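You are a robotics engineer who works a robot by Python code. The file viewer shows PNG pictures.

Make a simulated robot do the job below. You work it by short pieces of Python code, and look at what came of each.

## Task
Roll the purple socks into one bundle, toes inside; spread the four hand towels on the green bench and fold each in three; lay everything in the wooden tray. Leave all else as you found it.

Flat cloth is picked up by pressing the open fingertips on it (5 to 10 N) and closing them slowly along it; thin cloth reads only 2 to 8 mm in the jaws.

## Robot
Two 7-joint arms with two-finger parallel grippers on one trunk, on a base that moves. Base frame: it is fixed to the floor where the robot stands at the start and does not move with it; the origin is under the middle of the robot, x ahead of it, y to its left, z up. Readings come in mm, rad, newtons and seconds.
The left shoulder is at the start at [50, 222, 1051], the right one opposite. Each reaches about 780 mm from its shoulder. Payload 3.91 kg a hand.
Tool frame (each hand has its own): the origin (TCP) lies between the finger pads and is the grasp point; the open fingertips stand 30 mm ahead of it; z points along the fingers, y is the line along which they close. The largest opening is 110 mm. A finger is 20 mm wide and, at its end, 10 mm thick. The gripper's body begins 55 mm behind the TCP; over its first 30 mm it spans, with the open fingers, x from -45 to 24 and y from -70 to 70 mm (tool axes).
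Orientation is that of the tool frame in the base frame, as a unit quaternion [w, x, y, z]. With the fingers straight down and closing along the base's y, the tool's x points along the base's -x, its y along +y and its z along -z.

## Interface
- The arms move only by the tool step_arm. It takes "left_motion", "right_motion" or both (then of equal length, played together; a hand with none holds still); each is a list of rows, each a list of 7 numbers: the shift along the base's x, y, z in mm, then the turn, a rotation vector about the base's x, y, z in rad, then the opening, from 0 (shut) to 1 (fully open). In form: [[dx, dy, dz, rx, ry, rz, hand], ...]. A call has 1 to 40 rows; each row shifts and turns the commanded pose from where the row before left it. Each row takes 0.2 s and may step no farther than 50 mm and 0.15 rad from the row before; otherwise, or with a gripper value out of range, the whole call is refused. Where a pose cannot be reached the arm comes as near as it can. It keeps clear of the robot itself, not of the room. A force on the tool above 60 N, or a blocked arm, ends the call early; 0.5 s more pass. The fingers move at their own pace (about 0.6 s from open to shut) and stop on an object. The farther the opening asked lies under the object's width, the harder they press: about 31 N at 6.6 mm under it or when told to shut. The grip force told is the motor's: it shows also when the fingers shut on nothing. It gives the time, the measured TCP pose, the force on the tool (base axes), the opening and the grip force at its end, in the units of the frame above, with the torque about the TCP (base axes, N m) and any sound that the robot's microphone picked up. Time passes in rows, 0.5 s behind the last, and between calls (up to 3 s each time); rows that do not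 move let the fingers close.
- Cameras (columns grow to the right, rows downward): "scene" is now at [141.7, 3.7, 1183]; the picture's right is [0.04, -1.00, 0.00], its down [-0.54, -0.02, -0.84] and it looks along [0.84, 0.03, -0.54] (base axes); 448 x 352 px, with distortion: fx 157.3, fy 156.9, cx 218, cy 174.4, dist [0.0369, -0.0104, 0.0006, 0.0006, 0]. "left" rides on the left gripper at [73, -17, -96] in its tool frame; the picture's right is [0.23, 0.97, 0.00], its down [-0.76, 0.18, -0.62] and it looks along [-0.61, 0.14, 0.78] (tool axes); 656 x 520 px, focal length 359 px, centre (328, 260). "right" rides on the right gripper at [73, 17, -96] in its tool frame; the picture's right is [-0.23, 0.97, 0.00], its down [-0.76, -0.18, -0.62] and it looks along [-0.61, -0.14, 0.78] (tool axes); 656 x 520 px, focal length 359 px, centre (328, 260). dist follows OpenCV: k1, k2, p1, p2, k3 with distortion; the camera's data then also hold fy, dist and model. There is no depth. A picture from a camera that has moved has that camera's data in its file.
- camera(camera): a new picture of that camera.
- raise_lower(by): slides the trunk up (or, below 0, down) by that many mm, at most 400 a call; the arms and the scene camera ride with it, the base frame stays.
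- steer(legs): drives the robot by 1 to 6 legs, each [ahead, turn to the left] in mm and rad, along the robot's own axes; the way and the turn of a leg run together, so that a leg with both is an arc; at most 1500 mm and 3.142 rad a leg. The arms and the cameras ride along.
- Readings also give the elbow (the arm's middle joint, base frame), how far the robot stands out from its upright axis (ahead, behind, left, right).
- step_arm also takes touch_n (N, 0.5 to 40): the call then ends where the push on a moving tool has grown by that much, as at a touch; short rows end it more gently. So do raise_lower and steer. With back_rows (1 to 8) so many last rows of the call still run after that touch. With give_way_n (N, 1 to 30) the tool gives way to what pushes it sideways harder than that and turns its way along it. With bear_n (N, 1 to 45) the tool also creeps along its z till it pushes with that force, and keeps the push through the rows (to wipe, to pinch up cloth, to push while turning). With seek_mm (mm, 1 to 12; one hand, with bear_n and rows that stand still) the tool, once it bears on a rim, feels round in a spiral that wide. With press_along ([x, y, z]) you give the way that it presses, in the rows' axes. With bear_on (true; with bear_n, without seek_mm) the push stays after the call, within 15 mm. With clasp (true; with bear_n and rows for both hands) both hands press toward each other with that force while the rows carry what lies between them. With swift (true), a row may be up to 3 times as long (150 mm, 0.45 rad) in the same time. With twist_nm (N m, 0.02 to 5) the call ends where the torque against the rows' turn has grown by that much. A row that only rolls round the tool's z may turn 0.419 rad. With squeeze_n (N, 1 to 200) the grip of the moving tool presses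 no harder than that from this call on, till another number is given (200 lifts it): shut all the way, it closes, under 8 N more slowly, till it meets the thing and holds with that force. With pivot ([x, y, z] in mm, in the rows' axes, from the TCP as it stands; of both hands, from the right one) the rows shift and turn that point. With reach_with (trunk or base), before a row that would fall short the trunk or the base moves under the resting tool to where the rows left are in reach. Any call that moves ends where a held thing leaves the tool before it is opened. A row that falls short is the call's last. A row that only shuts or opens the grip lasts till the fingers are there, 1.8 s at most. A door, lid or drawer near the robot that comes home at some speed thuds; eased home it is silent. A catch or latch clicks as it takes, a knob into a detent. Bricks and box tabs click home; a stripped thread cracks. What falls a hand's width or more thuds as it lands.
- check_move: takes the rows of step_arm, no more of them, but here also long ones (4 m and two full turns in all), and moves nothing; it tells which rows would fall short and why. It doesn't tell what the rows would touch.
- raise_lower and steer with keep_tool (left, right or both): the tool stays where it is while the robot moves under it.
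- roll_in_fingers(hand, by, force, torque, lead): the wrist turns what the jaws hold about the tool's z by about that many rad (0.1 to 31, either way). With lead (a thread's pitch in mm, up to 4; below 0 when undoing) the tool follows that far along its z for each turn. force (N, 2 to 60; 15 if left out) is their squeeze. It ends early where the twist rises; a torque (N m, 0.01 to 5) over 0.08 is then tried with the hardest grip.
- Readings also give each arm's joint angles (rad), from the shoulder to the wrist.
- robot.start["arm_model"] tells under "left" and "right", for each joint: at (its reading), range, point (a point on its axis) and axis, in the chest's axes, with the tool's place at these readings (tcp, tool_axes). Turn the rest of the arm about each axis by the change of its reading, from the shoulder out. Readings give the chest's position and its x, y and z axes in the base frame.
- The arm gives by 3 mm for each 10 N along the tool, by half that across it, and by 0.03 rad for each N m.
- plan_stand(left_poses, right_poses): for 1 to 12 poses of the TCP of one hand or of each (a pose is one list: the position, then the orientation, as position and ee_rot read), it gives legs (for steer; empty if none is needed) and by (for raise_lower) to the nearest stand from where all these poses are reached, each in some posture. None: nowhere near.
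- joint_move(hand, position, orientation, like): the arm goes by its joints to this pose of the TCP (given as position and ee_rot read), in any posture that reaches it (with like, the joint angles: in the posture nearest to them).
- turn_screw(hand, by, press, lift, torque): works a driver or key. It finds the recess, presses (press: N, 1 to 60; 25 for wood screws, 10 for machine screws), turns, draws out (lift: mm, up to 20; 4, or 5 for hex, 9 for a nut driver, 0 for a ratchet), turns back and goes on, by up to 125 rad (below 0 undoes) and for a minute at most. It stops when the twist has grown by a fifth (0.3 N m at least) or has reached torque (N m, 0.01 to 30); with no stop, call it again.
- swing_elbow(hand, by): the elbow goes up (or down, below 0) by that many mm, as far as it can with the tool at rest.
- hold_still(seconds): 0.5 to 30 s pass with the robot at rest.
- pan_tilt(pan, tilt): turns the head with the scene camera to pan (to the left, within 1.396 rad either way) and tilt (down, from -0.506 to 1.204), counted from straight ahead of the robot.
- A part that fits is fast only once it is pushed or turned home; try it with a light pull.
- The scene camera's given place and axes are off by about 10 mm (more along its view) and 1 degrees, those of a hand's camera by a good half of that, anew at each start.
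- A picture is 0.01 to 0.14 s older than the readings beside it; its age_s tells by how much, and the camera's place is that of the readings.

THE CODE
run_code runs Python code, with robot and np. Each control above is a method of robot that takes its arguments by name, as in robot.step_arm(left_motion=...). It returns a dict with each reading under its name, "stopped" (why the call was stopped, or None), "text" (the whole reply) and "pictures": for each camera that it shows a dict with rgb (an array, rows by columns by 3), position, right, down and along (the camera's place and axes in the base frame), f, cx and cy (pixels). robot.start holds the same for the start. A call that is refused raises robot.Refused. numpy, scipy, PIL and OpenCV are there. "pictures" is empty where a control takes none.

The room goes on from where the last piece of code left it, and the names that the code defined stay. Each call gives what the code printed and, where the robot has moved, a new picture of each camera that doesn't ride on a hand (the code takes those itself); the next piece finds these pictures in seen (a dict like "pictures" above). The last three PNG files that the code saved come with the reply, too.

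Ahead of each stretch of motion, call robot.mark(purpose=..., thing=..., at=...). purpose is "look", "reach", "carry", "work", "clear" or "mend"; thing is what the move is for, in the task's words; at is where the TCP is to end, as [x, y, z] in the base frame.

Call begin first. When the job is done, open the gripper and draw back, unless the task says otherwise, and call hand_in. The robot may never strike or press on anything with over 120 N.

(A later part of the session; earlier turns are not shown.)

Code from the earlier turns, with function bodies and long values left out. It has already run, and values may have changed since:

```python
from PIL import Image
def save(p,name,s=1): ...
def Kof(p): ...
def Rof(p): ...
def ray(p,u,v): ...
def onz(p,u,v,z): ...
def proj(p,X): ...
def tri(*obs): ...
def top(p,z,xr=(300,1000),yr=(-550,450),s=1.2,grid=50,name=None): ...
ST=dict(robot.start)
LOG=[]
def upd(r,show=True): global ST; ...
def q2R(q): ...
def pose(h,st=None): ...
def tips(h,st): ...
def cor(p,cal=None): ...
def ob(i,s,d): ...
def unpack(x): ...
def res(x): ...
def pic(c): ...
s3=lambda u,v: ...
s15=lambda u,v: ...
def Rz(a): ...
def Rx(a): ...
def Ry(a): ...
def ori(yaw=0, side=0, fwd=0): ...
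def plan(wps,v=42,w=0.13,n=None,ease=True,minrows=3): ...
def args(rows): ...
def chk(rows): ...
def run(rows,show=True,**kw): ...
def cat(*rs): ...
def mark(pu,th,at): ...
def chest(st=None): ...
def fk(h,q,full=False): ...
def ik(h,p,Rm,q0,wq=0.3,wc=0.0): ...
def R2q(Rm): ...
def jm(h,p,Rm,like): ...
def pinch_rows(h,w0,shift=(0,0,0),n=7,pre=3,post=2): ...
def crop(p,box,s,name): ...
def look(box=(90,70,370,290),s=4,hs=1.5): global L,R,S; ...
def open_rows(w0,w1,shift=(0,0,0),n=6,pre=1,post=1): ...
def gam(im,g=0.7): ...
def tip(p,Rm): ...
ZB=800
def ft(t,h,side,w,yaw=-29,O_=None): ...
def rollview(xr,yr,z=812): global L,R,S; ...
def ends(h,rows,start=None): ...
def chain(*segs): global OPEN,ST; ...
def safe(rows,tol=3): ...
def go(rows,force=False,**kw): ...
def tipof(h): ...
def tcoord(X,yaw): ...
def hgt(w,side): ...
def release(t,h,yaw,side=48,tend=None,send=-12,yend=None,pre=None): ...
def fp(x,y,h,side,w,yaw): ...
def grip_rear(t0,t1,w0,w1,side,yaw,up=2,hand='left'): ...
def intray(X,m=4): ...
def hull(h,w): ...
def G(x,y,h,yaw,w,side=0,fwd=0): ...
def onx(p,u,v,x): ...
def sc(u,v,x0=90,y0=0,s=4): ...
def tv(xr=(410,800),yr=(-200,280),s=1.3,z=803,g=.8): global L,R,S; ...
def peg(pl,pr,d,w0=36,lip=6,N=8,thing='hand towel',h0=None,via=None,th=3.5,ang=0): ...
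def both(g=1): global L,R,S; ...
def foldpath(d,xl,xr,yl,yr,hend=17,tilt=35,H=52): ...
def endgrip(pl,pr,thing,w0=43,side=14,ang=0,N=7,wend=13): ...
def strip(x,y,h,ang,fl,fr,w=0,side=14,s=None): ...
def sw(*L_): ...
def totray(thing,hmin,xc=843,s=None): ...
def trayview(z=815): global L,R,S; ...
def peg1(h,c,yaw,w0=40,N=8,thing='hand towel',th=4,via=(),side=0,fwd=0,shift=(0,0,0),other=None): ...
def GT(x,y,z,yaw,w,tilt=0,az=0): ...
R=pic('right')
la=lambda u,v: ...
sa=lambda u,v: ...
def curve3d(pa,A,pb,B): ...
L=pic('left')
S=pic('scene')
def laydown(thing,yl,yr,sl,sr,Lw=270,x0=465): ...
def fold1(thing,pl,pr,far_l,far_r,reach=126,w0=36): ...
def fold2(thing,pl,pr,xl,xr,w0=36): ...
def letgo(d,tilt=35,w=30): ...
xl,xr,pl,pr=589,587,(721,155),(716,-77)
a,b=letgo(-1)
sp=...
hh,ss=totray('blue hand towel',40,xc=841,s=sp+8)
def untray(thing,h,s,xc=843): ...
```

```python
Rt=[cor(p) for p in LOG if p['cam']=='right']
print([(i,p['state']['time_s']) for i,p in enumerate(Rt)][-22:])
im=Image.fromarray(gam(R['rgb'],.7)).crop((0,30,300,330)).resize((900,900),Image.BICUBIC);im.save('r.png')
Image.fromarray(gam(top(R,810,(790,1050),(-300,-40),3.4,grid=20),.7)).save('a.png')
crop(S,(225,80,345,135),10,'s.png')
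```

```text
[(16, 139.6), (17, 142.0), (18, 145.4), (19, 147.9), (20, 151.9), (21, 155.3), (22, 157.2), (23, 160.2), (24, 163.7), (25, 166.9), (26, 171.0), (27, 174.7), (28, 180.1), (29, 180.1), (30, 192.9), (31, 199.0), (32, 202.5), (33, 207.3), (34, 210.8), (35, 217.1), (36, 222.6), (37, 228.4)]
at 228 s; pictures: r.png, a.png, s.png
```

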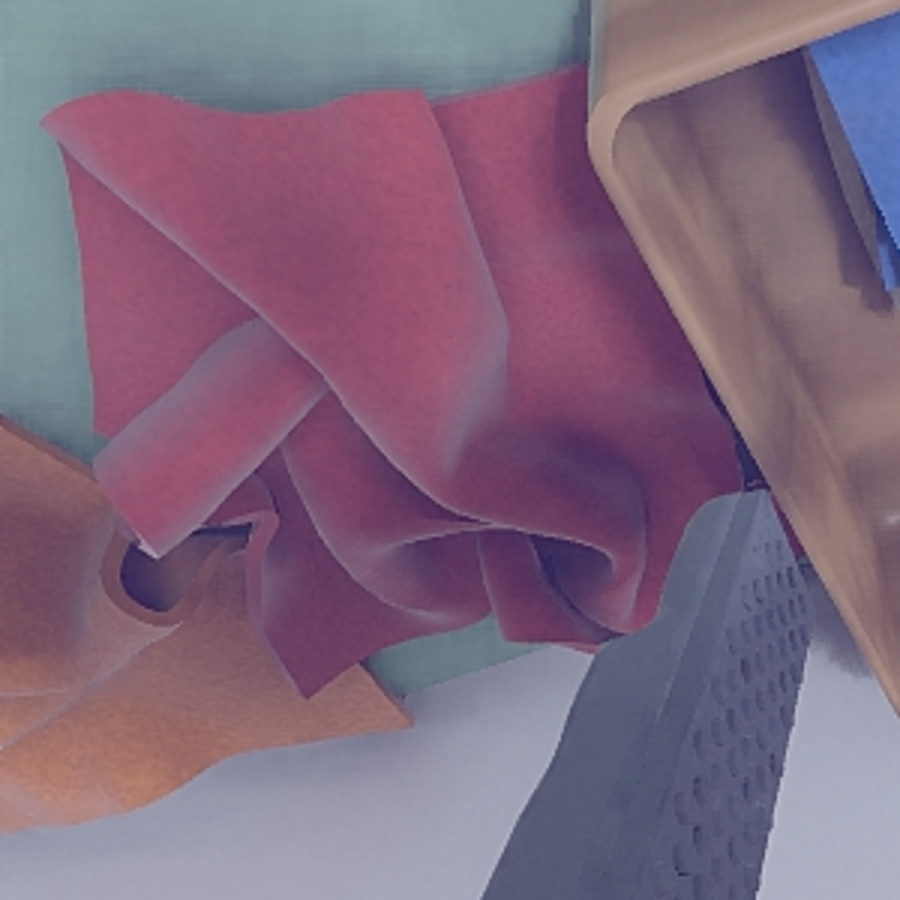

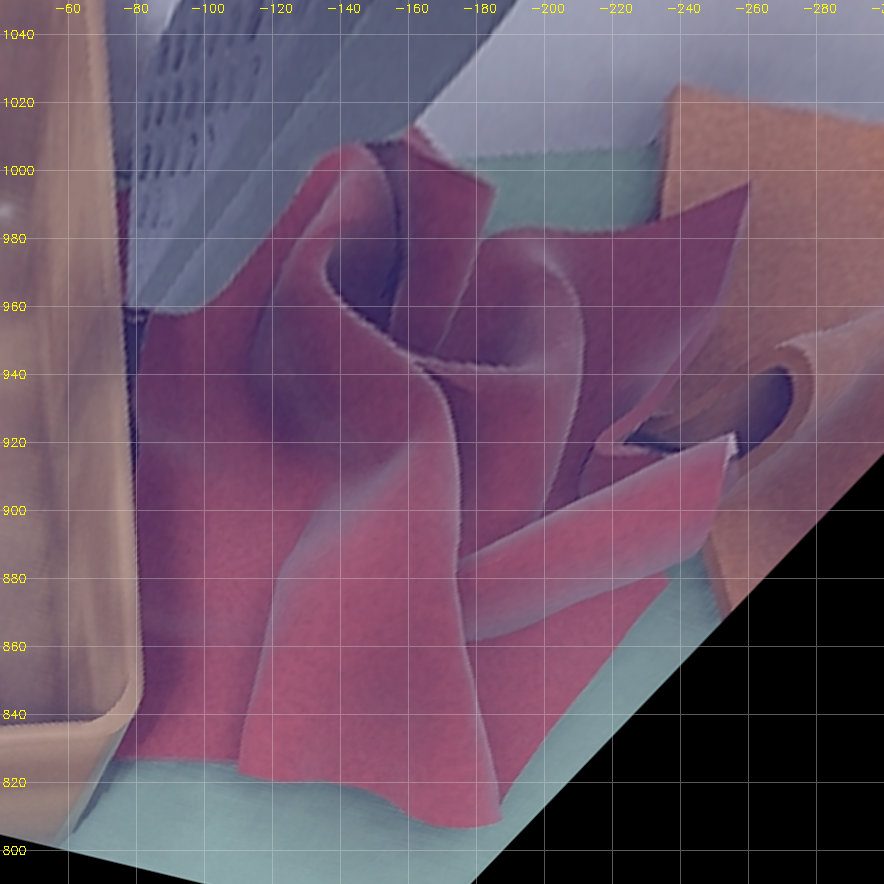

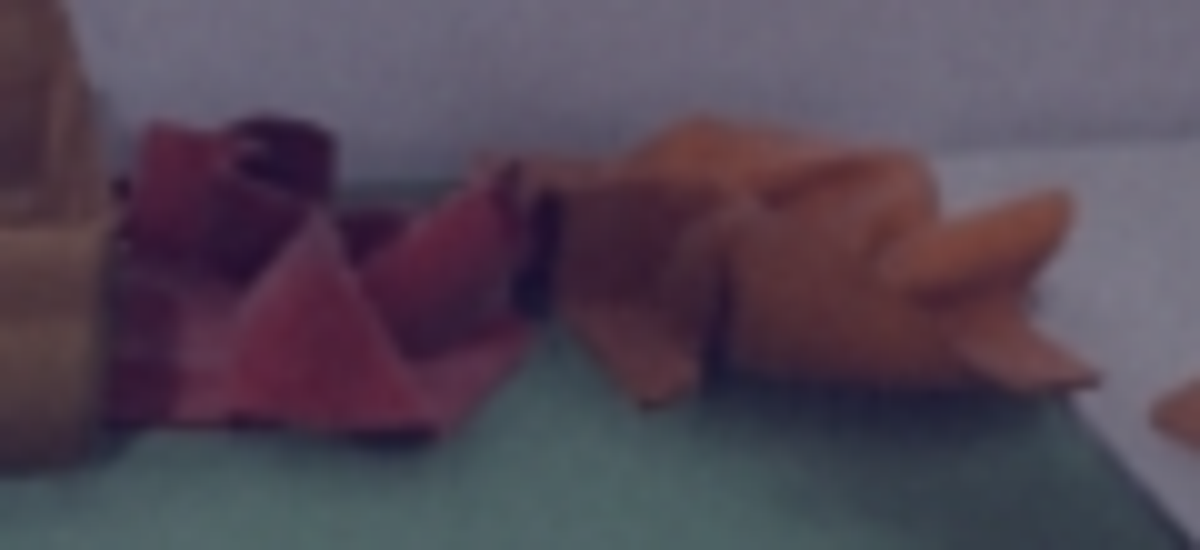

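```python
def zoomat(p,X,rad,size=440,g=.65):
    uv=proj(p,X)[0];d=np.linalg.norm(np.array(X)-p['position']);r=rad*p['f']/d
    im=Image.fromarray(gam(p['rgb'],g)).crop((int(uv[0]-r),int(uv[1]-r),int(uv[0]+r),int(uv[1]+r))).resize((size,size),Image.BICUBIC)
    return np.array(im.rotate(180) if p['cam']!='scene' else im)
def at(cam,t): return [cor(p) for p in LOG if p['cam']==cam and abs(p['state']['time_s']-t)<.06][0]
X=[830,-150,810]
ps=[at('right',3.0),at('right',15.5),at('right',222.6),at('left',166.9),at('left',180.1),at('right',163.7)]
Image.fromarray(np.vstack([np.hstack([zoomat(p,X,90) for p in ps[:3]]),np.hstack([zoomat(p,X,90) for p in ps[3:]])])).save('a.png')
```

```text
at 228 s; pictures: a.png
```

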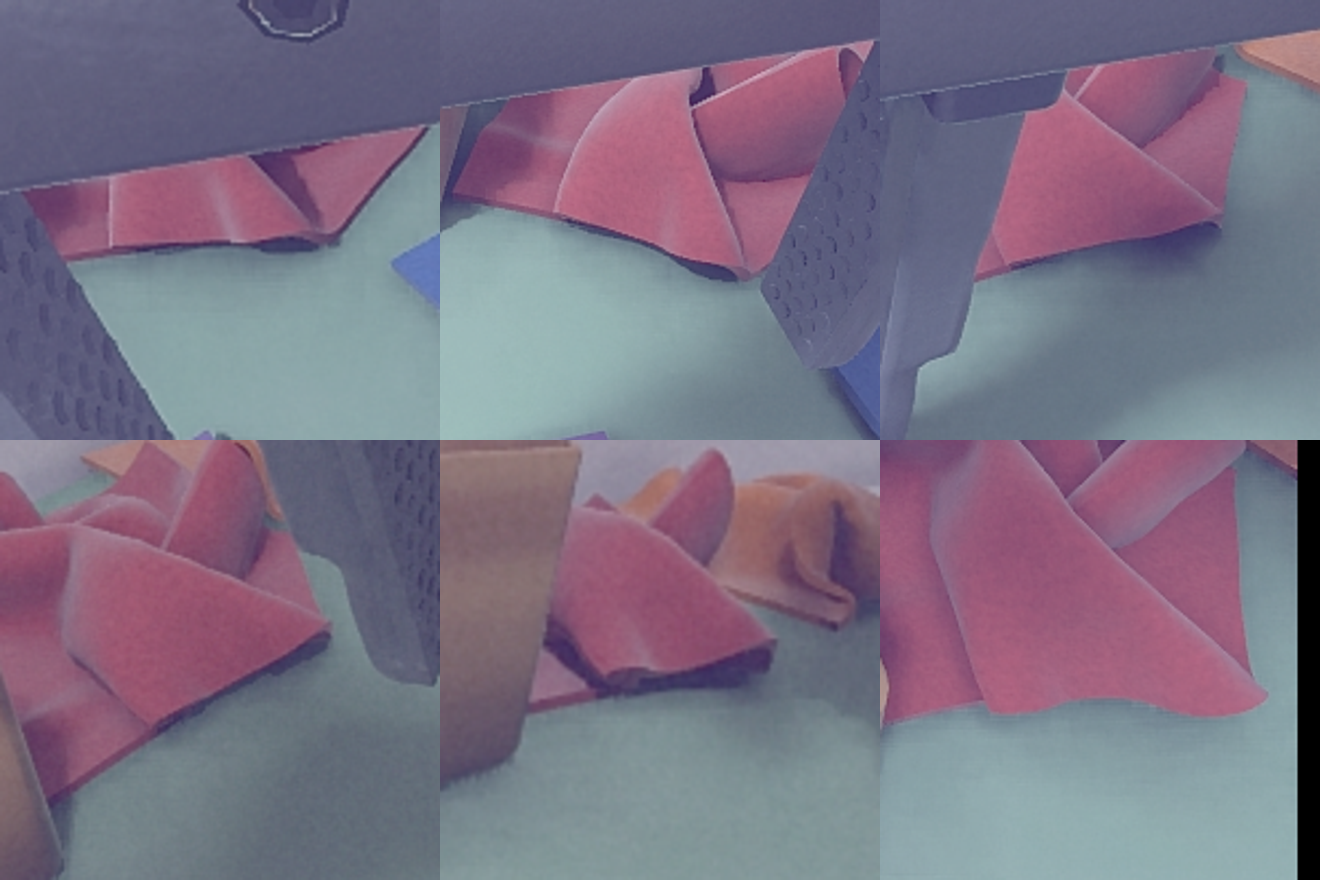

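```python
def GC(x,y,h,yaw,w,side,fwd,cx=9.5,sy=1):
    """pose with one corner of a fingertip at x,y,ZB+h"""
    Rm=ori(yaw,side,fwd);c=np.array([cx,sy*(w/2+10),30]);return (np.array([x,y,ZB+h])-Rm@c,Rm,w)
wr=[G(810,-100,170,50,40,-5,15),GC(826,-95,45,90,40,-16,16),GC(828,-93,7,90,40,-16,16)]
wl=[G(760,215,185,-25,44,0,12),G(660,170,178,-60,50,0,40),G(610,140,175,-80,56,0,58)]
rows=plan({'left':wl,'right':wr},v=32,w=.14);safe(rows);c=chk(rows)
for a in (GC(828,-93,3,90,40,-16,16),GC(790,-112,3,90,40,-10,12),GC(735,-135,3,90,40,0,0)):
    q,e=ik('right',a[0],a[1],ST['right_joint angles'],wq=1);print(q.round(2),e)
```

```text
every row is in reach
[ 1.55  0.21 -1.69  0.71  1.78 -1.1  -1.15] 0.017843524942955054
[ 1.58  0.29 -1.73  0.89  1.77 -1.2  -1.02] 0.012797260049183804
[ 1.64  0.29 -1.83  1.    1.76 -1.4  -0.89] 0.009770071018482818
at 228 s; pictures: scene
```

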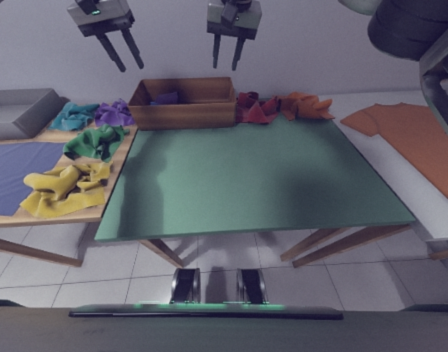

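```python
wr=[G(810,-100,170,50,40,-5,15),GC(832,-95,45,90,40,-16,16),GC(835,-93,8,90,40,-16,16)]
mark('reach','red hand towel',wr[-1][0])
go(plan({'left':wl,'right':wr},v=32,w=.14))
R=pic('right');Image.fromarray(gam(R['rgb'],.7)).resize((984,780),Image.BICUBIC).save('r.png')
Image.fromarray(gam(top(R,803,(780,940),(-160,-40),5,grid=20),.7)).save('a.png')
```

```text
t 232.3 stopped None
  left [606.5, 165.5, 991.7] [0.373, 0.561, 0.67, -0.312] w 56.8 F [0.6, 2.6, 0.3] g 0.1 q [1.382, 1.251, -1.22, 1.988, 2.272, -0.972, -0.824]
  right [855.9, -92.1, 846.7] [-0.194, 0.707, -0.68, 0.001] w 39.3 F [1.9, -0.7, 0.5] g 0.0 q [1.532, 0.161, -1.63, 0.614, 1.745, -1.138, -1.196]
NOTE ["left joints allow a turn about the tool's z of: [2.269, -4.014]", "right joints allow a turn about the tool's z of: [4.189, -1.745]", 'stops so far: 1, the hardest at 74 N']
at 232 s; pictures: scene, r.png, a.png
```

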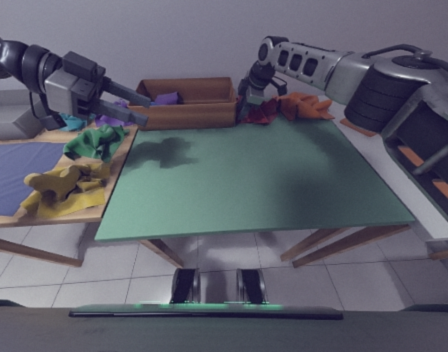

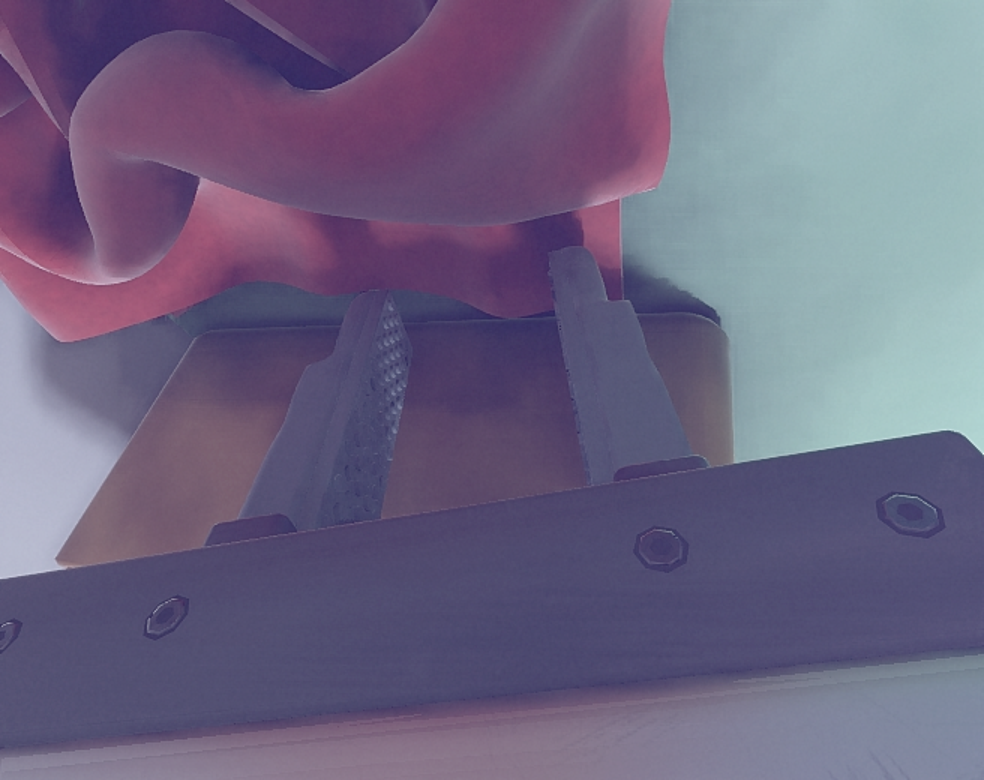

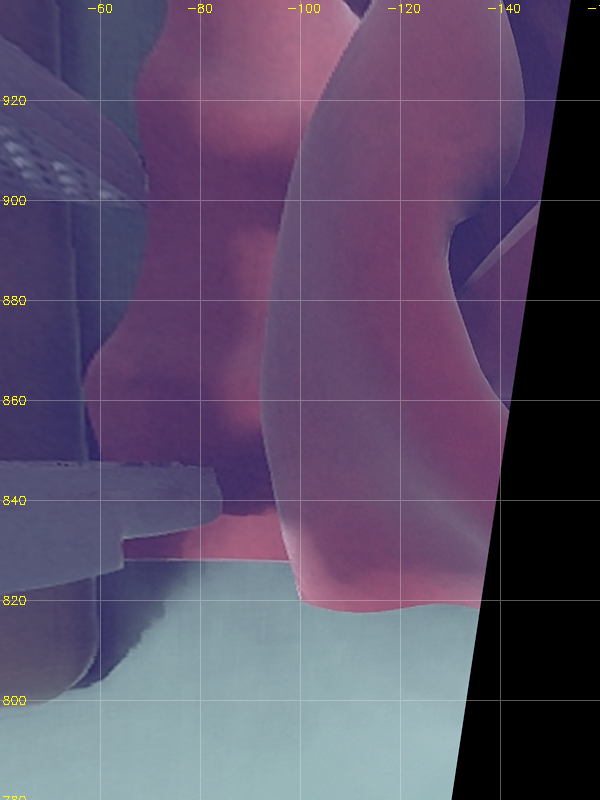

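```python
rows=plan({'right':[GC(795,-108,8,90,40,-11,12),GC(735,-135,8,90,40,0,0)]},v=14,w=.1)
rows={'right':np.vstack([[[0,0,0,0,0,0,40/110]]*2,rows['right'],pinch_rows('right',40,n=5,pre=1)])}
mark('work','red hand towel',[765,-125,833])
go(rows,bear_n=7)
R=pic('right');S=pic('scene');Image.fromarray(gam(R['rgb'],.7)).resize((984,780),Image.BICUBIC).save('r.png')
```

```text
t 241.9 stopped None
  left [605.8, 165.5, 991.3] [0.372, 0.562, 0.67, -0.312] w 56.8 F [-0.3, 2.6, 0.1] g 0.0 q [1.382, 1.253, -1.22, 1.99, 2.271, -0.972, -0.824]
  right [768.7, -121.8, 833.5] [0.002, -0.706, 0.708, -0.002] w 8.5 F [-0.6, 1.1, 7.3] g 8.7 q [1.587, 0.279, -1.73, 0.969, 1.669, -1.447, -0.888]
NOTE ["right joints allow a turn about the tool's z of: [3.84, -2.094]", 'stops so far: 1, the hardest at 74 N']
at 242 s; pictures: scene, r.png
```

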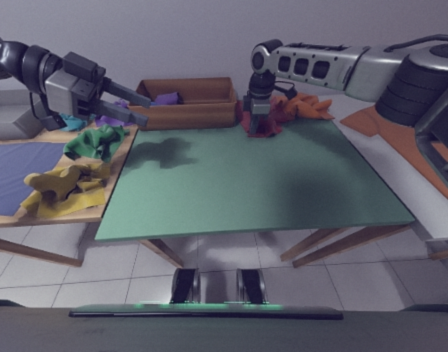

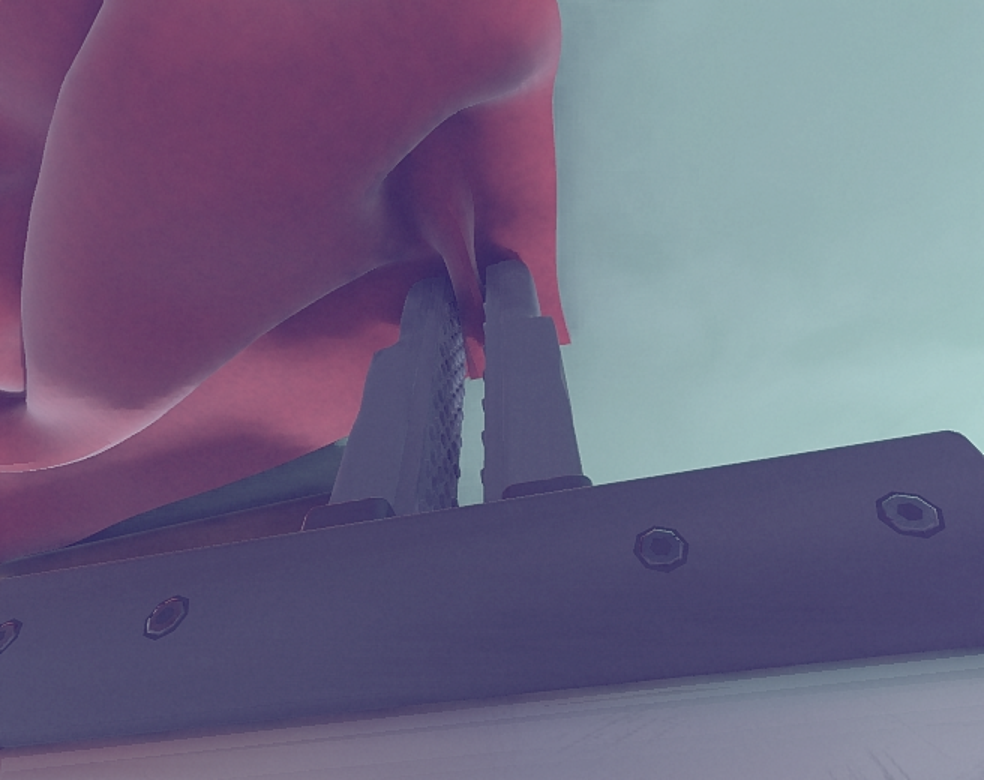

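```python
wr=[GT(720,-125,930,90,0,8,0),GT(680,-120,1080,90,0,26,0),GT(670,-115,1165,90,0,38,0)]
mark('carry','red hand towel',wr[-1][0])
go(plan({'right':wr},v=32))
look((130,0,410,220))
```

```text
t 245.1 stopped None
  left [606.3, 165.4, 991.0] [0.373, 0.561, 0.67, -0.311] w 56.8 F [-0.6, 2.8, 0.0] g 0.0 q [1.382, 1.253, -1.22, 1.99, 2.271, -0.972, -0.822]
  right [650.6, -115.1, 1185.8] [-0.229, 0.671, -0.667, 0.229] w 8.1 F [2.5, 1.8, -0.3] g 7.0 q [2.258, 0.56, -1.466, 1.681, 1.609, -1.684, -0.454]
NOTE ["right joints allow a turn about the tool's z of: [3.491, -2.443]", 'stops so far: 1, the hardest at 74 N']
at 246 s; pictures: scene, l.png, r.png, s.png
```

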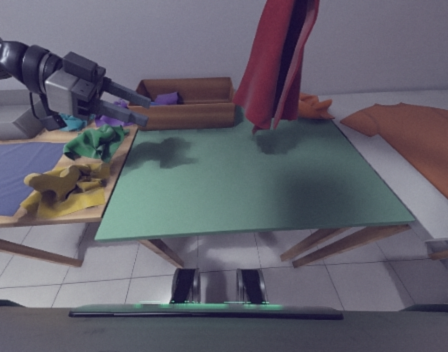

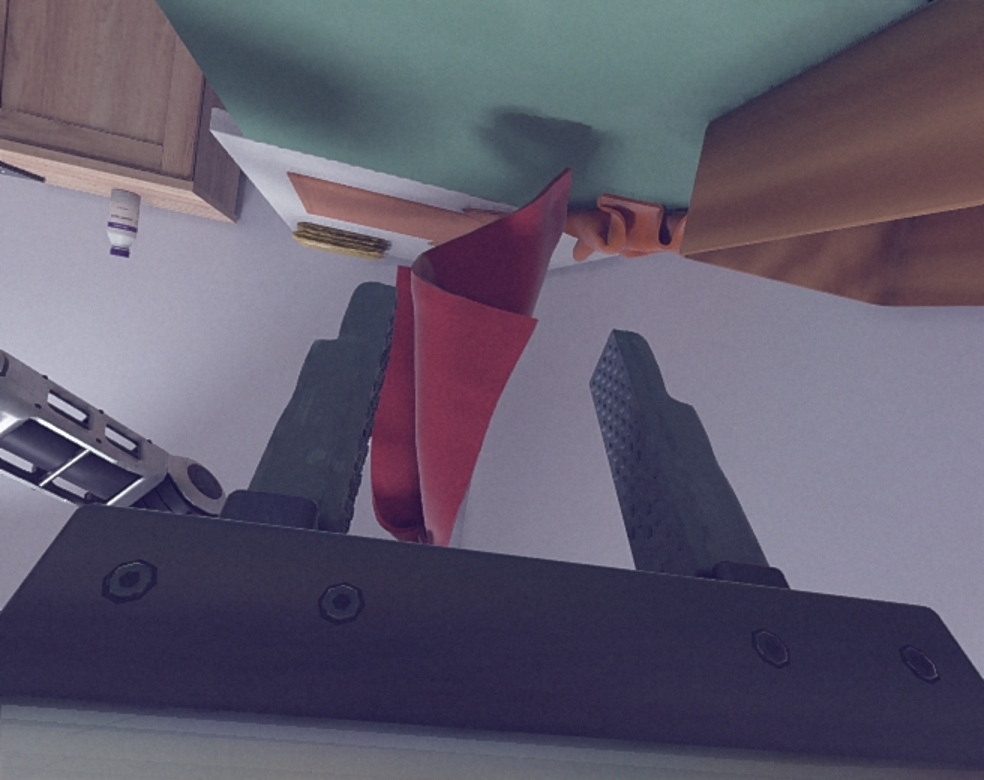

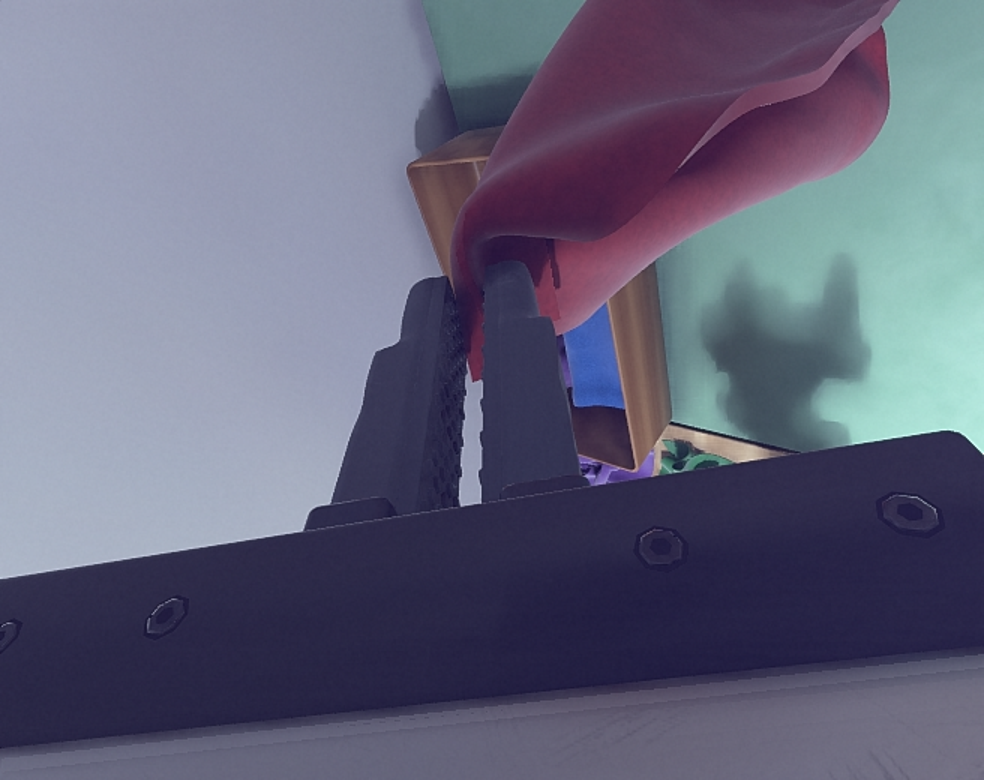

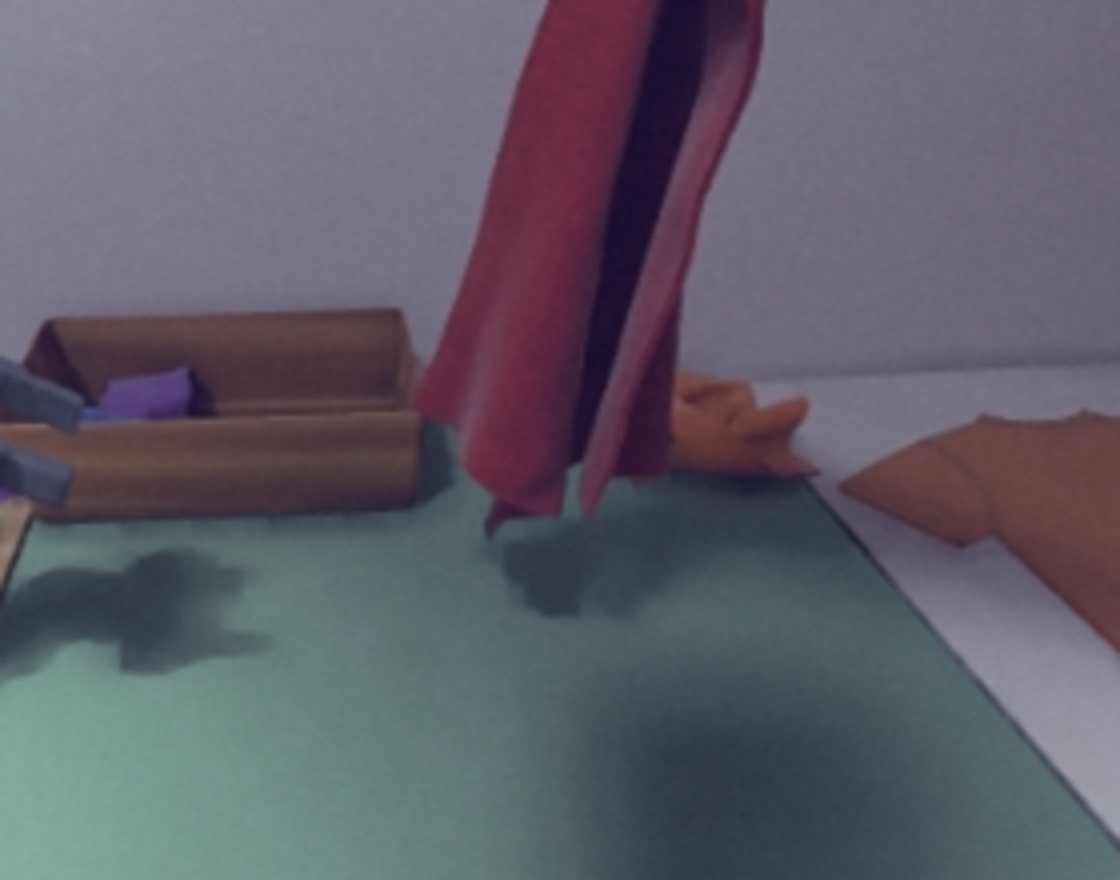

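```python
print(tri((S,*sc(418,412,130,0)),(L,*s15(537,319))))
mark('work','red hand towel',GT(675,-115,1165,165,0,34,0)[0])
go(plan({'right':[GT(675,-115,1165,165,0,34,0)],'left':[G(630,95,178,-74,56,0,64)]},v=32,w=.11))
```

```text
(array([691.9, -42.9, 956.9]), [3.4, 3.4])
t 248.9 stopped None
  left [621.8, 120.9, 991.0] [0.421, 0.512, 0.678, -0.318] w 56.8 F [0.3, 2.3, 1.0] g 0.0 q [1.358, 1.171, -1.246, 2.047, 2.145, -0.74, -0.66]
  right [658.5, -115.2, 1188.7] [-0.04, 0.948, -0.125, 0.29] w 4.4 F [0.7, 1.0, 0.2] g 31.1 q [2.241, 0.525, -1.454, 1.587, 1.641, -1.721, -1.812]
NOTE ["left joints allow a turn about the tool's z of: [2.443, -4.189]", "right joints allow a turn about the tool's z of: [4.887, -1.047]", 'stops so far: 1, the hardest at 74 N']
at 249 s; pictures: scene
```

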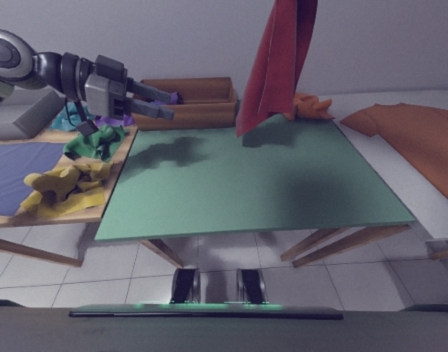

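```python
L=pic('left');S=pic('scene');R=pic('right')
Image.fromarray(gam(L['rgb'],.7)).resize((984,780),Image.BICUBIC).save('l.png')
Image.fromarray(gam(S['rgb'],.7)).crop((190,20,330,150)).resize((1120,1040),Image.BICUBIC).save('s.png')
```

```text
at 250 s; pictures: l.png, s.png
```

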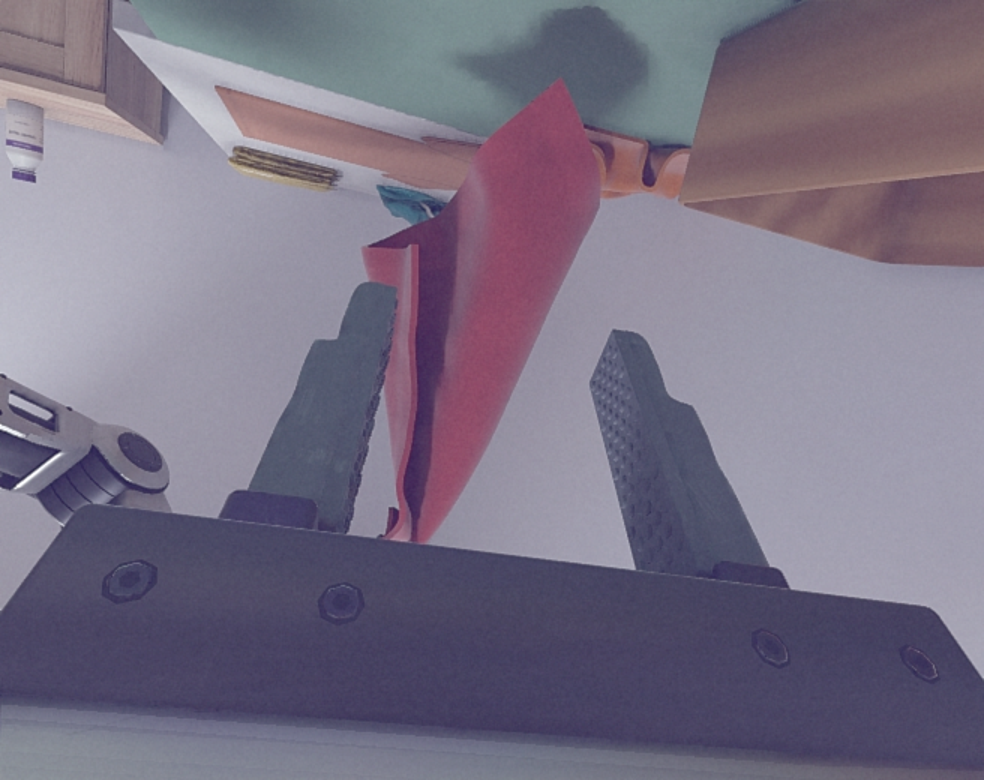

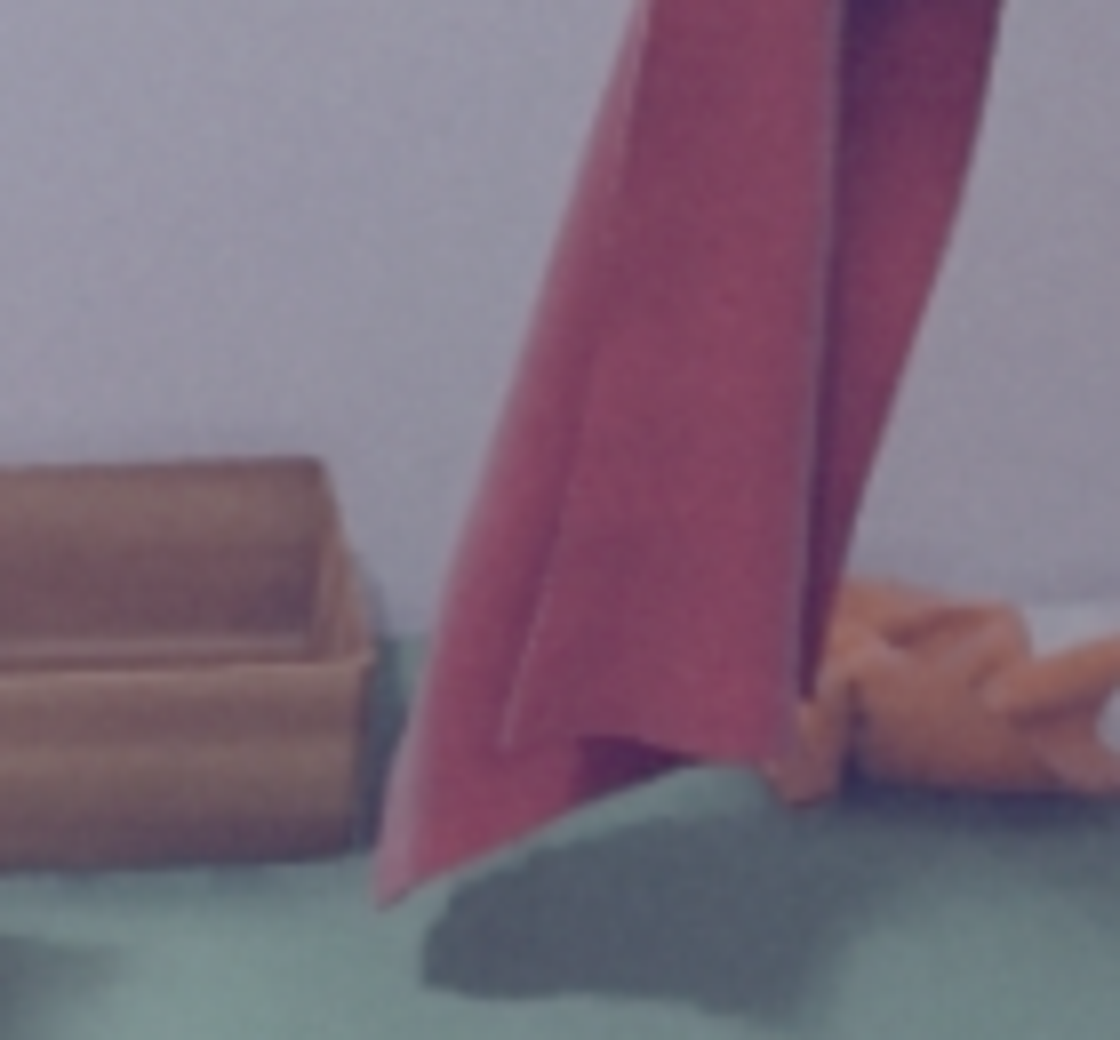

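```python
s8=lambda u,v:sc(u,v,190,20,8)
print('corner',tri((S,*s8(503,745)),(L,*s15(415,246))))
for x in curve3d(S,[s8(520,670),s8(548,570),s8(585,400)],L,[s15(415,246),s15(414,320),s15(412,420),s15(402,480)]): print('edge',x)
print('fold',tri((S,*s8(785,755)),(L,*s15(364,248))))
print('low',tri((S,*s8(383,908)),(L,*s15(561,79))))
```

```text
corner (array([645.2, -83. , 953.8]), [0.3, 0.3])
edge (array([648.7, -84.7, 974.3]), [0.1, 0.1])
edge (array([653.3, -88.2, 998.5]), [0.2, 0.2])
edge (array([ 659.3,  -90.7, 1035. ]), [0.3, 0.3])
fold (array([ 628.4, -156.5,  960.1]), [0.2, 0.2])
low (array([703.8, -61.8, 851.6]), [0.5, 0.5])
at 250 s; pictures: none, as the robot has not moved
```

```python
wl=[G(644,-35,185,-88,36,0,72),G(644,-103,168,-92,34,0,74)]
mark('reach','red hand towel',wl[-1][0])
go(chain(({'left':wl},dict(v=26,w=.12)),({'left':[(None,None,0)]},dict(n=3,ease=False)),({'left':[(None,None,0)]},dict(n=1,ease=False))))
L=pic('left');Image.fromarray(gam(L['rgb'],.7)).save('b.png')
print(np.linalg.norm(tipof('left')-tipof('right')))
if 1<ST['left_width']<6:
    wl=[G(655,-30,195,-90,0,8,58),G(680,60,255,-90,0,18,30),G(700,135,310,-90,0,28,0)]
    wr=[GT(680,-108,1160,170,0,32,0),GT(690,-85,1135,176,0,30,0),GT(700,-62,1105,180,0,28,0)]
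    mark('carry','red hand towel',wl[-1][0])
    go(plan({'left':wl,'right':wr},v=30,w=.14))
look((90,0,370,220),hs=1.2)
```

```text
t 253.6 stopped None
  left [645.2, -74.7, 976.6] [0.418, 0.574, 0.554, -0.434] w 2.8 F [0.0, 3.7, -1.2] g 31.2 q [1.279, 0.511, -1.262, 1.656, 2.183, -0.689, -0.881]
  right [658.4, -115.4, 1188.8] [-0.04, 0.948, -0.126, 0.29] w 4.4 F [1.0, 1.2, -0.7] g 31.1 q [2.243, 0.525, -1.454, 1.587, 1.641, -1.721, -1.81]
NOTE ["left joints allow a turn about the tool's z of: [2.269, -4.363]", 'stops so far: 1, the hardest at 74 N']
198.3435932143541
t 256.6 stopped None
  left [685.9, 135.6, 1136.4] [0.171, 0.685, 0.687, 0.173] w 2.8 F [-0.4, -0.7, -0.8] g 31.5 q [2.192, 0.574, -1.58, 1.574, 1.677, -1.637, -0.565]
  right [686.3, -61.6, 1131.3] [-0.001, 0.97, 0.0, 0.244] w 4.4 F [1.6, 1.4, -0.1] g 31.4 q [2.121, 0.363, -1.492, 1.475, 1.616, -1.672, -2.026]
NOTE ["left joints allow a turn about the tool's z of: [2.443, -3.491]", "right joints allow a turn about the tool's z of: [5.061, -0.873]", 'stops so far: 1, the hardest at 74 N']
at 257 s; pictures: scene, l.png, r.png, s.png
```

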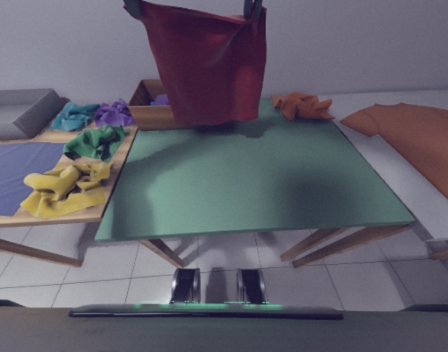

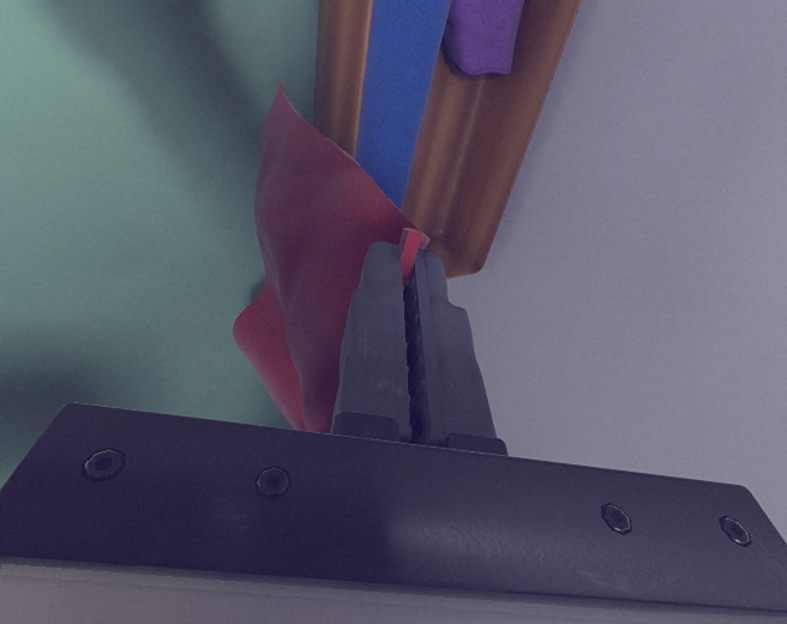

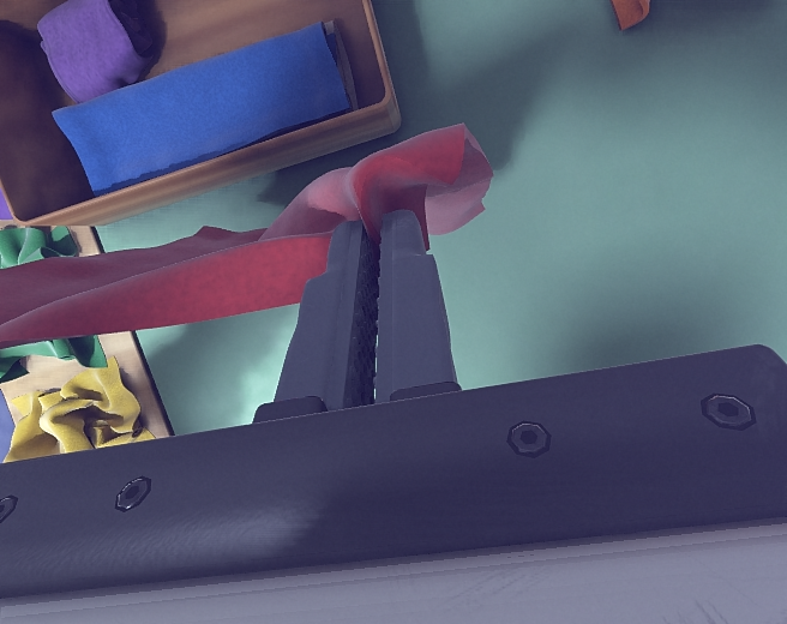

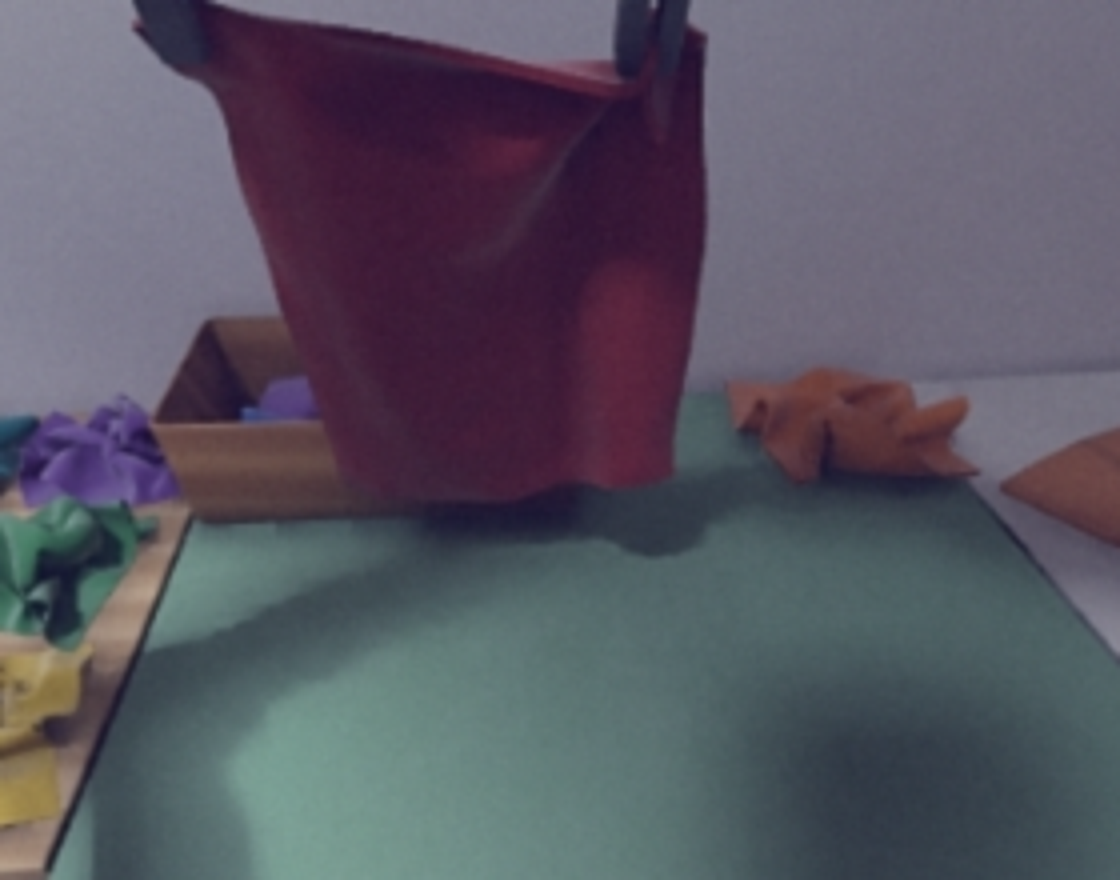

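```python
x0=468;yl,yr=160,-41
xe=x0+14;wl=[G(746,yl,280,-90,0,28),G(xe+140,yl,150,-90,0,18),G(xe+27,yl,38,-90,0,0),G(xe,yl,24,-90,0,-8),G(xe,yl,12,-90,0,-10)]
xr_=x0+20;wr=[GT(746,yr,ZB+272,180,0,28),GT(xr_+140,yr,ZB+146,180,0,18),GT(xr_+27,yr,ZB+36,180,0,3),GT(xr_,yr,ZB+20,180,0,0),GT(xr_,yr,ZB+7,180,0,0)]
mark('work','red hand towel',wl[-1][0]);go(plan({'left':wl,'right':wr},v=32,w=.13))
a={'left':[G(xe-4,yl,13,-90,0,-10)],'right':[GT(xr_,yr-21,ZB+5,180,46)]}
a2={'left':[G(xe-10,yl,16,-90,36,-10)],'right':[GT(xr_,yr-21,ZB+22,180,46)]}
b={'left':[G(x0+25,yl,60,-90,38)],'right':[GT(x0+25,-76,ZB+62,110,38)]}
mark('clear','red hand towel',b['left'][-1][0]);go(chain((a,dict(n=4,ease=False)),(a2,dict(n=2,ease=False)),(b,dict(w=.14))),show=False)
tv(g=.65)
```

```text
t 261.0 stopped None
  left [487.3, 159.2, 841.3] [-0.057, 0.704, 0.706, -0.064] w 2.5 F [0.8, -0.7, 0.5] g 31.1 q [1.745, 0.862, -1.862, 2.265, 1.73, -1.401, -0.211]
  right [487.5, -41.1, 837.9] [0.004, 1.0, 0.003, -0.001] w 4.4 F [0.6, -0.5, 2.4] g 31.2 q [1.665, 0.403, -1.752, 2.173, 1.564, -1.41, -1.388]
NOTE ["left joints allow a turn about the tool's z of: [2.793, -3.316]", "right joints allow a turn about the tool's z of: [4.363, -1.571]", 'stops so far: 1, the hardest at 74 N']
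NOTE ["left joints allow a turn about the tool's z of: [2.793, -3.142]", "right joints allow a turn about the tool's z of: [3.316, -2.618]", 'stops so far: 1, the hardest at 74 N']
at 265 s; pictures: scene, s.png, a.png
```

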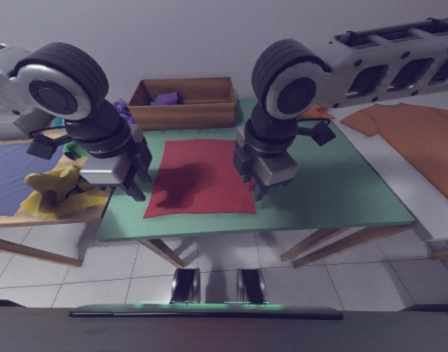

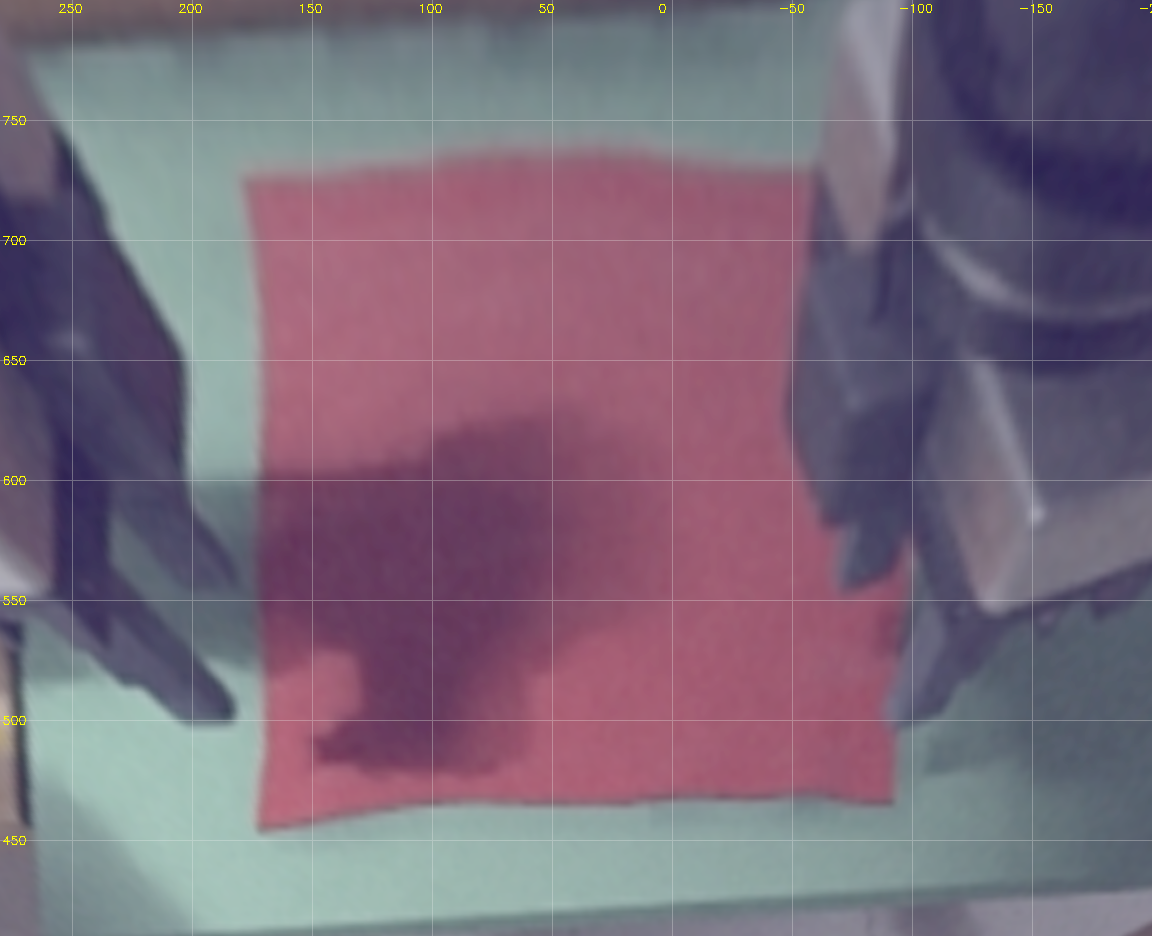

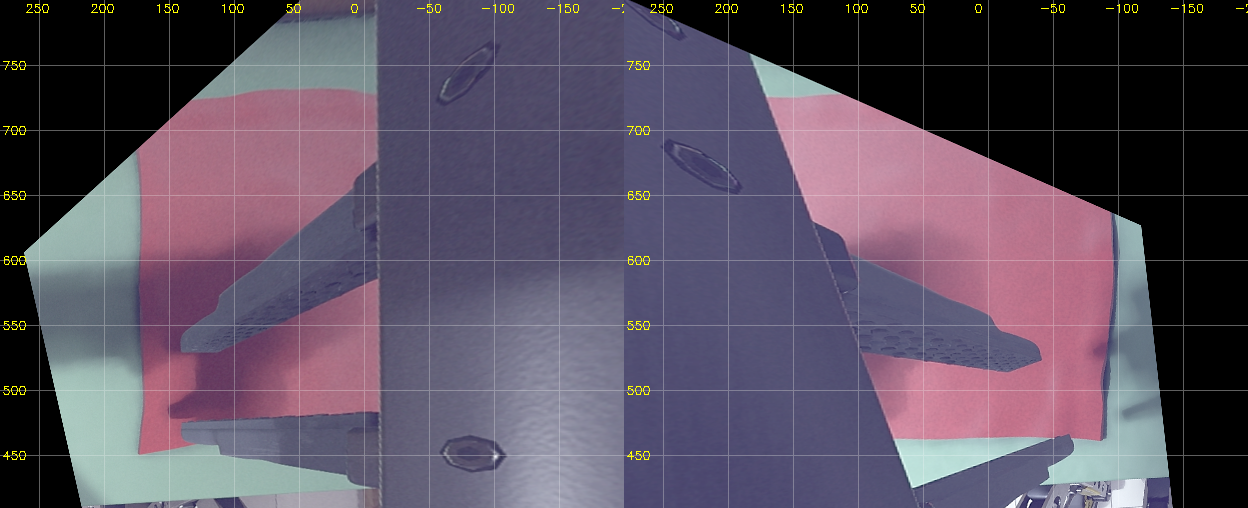

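```python
fold1('red hand towel',(454,154),(463,-73),(722,159),(725,-78),reach=128)
```

```text
NOTE ["left joints allow a turn about the tool's z of: [2.967, -2.967]", "right joints allow a turn about the tool's z of: [2.793, -3.142]", 'stops so far: 1, the hardest at 74 N']
t 268.5 stopped None
  left [492.1, 153.7, 832.9] [0.002, 0.707, 0.707, 0.001] w 7.4 F [-1.8, 1.4, 9.3] g 4.4 q [1.726, 0.857, -1.868, 2.36, 1.51, -1.37, -0.075]
  right [501.0, -73.0, 833.2] [0.002, -0.706, 0.708, 0.001] w 6.2 F [-2.0, -0.3, 8.2] g 6.5 q [1.7, 0.527, -1.815, 2.201, 1.553, -1.356, 0.091]
NOTE ["left joints allow a turn about the tool's z of: [2.793, -2.967]", "right joints allow a turn about the tool's z of: [2.793, -2.967]", 'stops so far: 1, the hardest at 74 N']
t 270.6 stopped None
  left [599.9, 155.6, 839.2] [-0.211, 0.674, 0.675, -0.214] w 3.9 F [1.7, 0.6, 0.0] g 30.7 q [1.593, 0.534, -1.806, 1.395, 2.091, -1.759, -0.721]
  right [609.2, -74.4, 838.2] [0.214, 0.675, -0.673, -0.213] w 5.3 F [-1.2, -1.7, -0.4] g 3.5 q [1.538, 0.288, -1.73, 1.215, 2.089, -1.778, -0.639]
NOTE ["left joints allow a turn about the tool's z of: [2.269, -4.014]", "right joints allow a turn about the tool's z of: [4.014, -2.443]", 'stops so far: 1, the hardest at 74 N']
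NOTE ["left joints allow a turn about the tool's z of: [2.269, -3.84]", "right joints allow a turn about the tool's z of: [3.665, -2.269]", 'stops so far: 1, the hardest at 74 N']
at 273 s; pictures: scene, b.png, s.png, a.png
```

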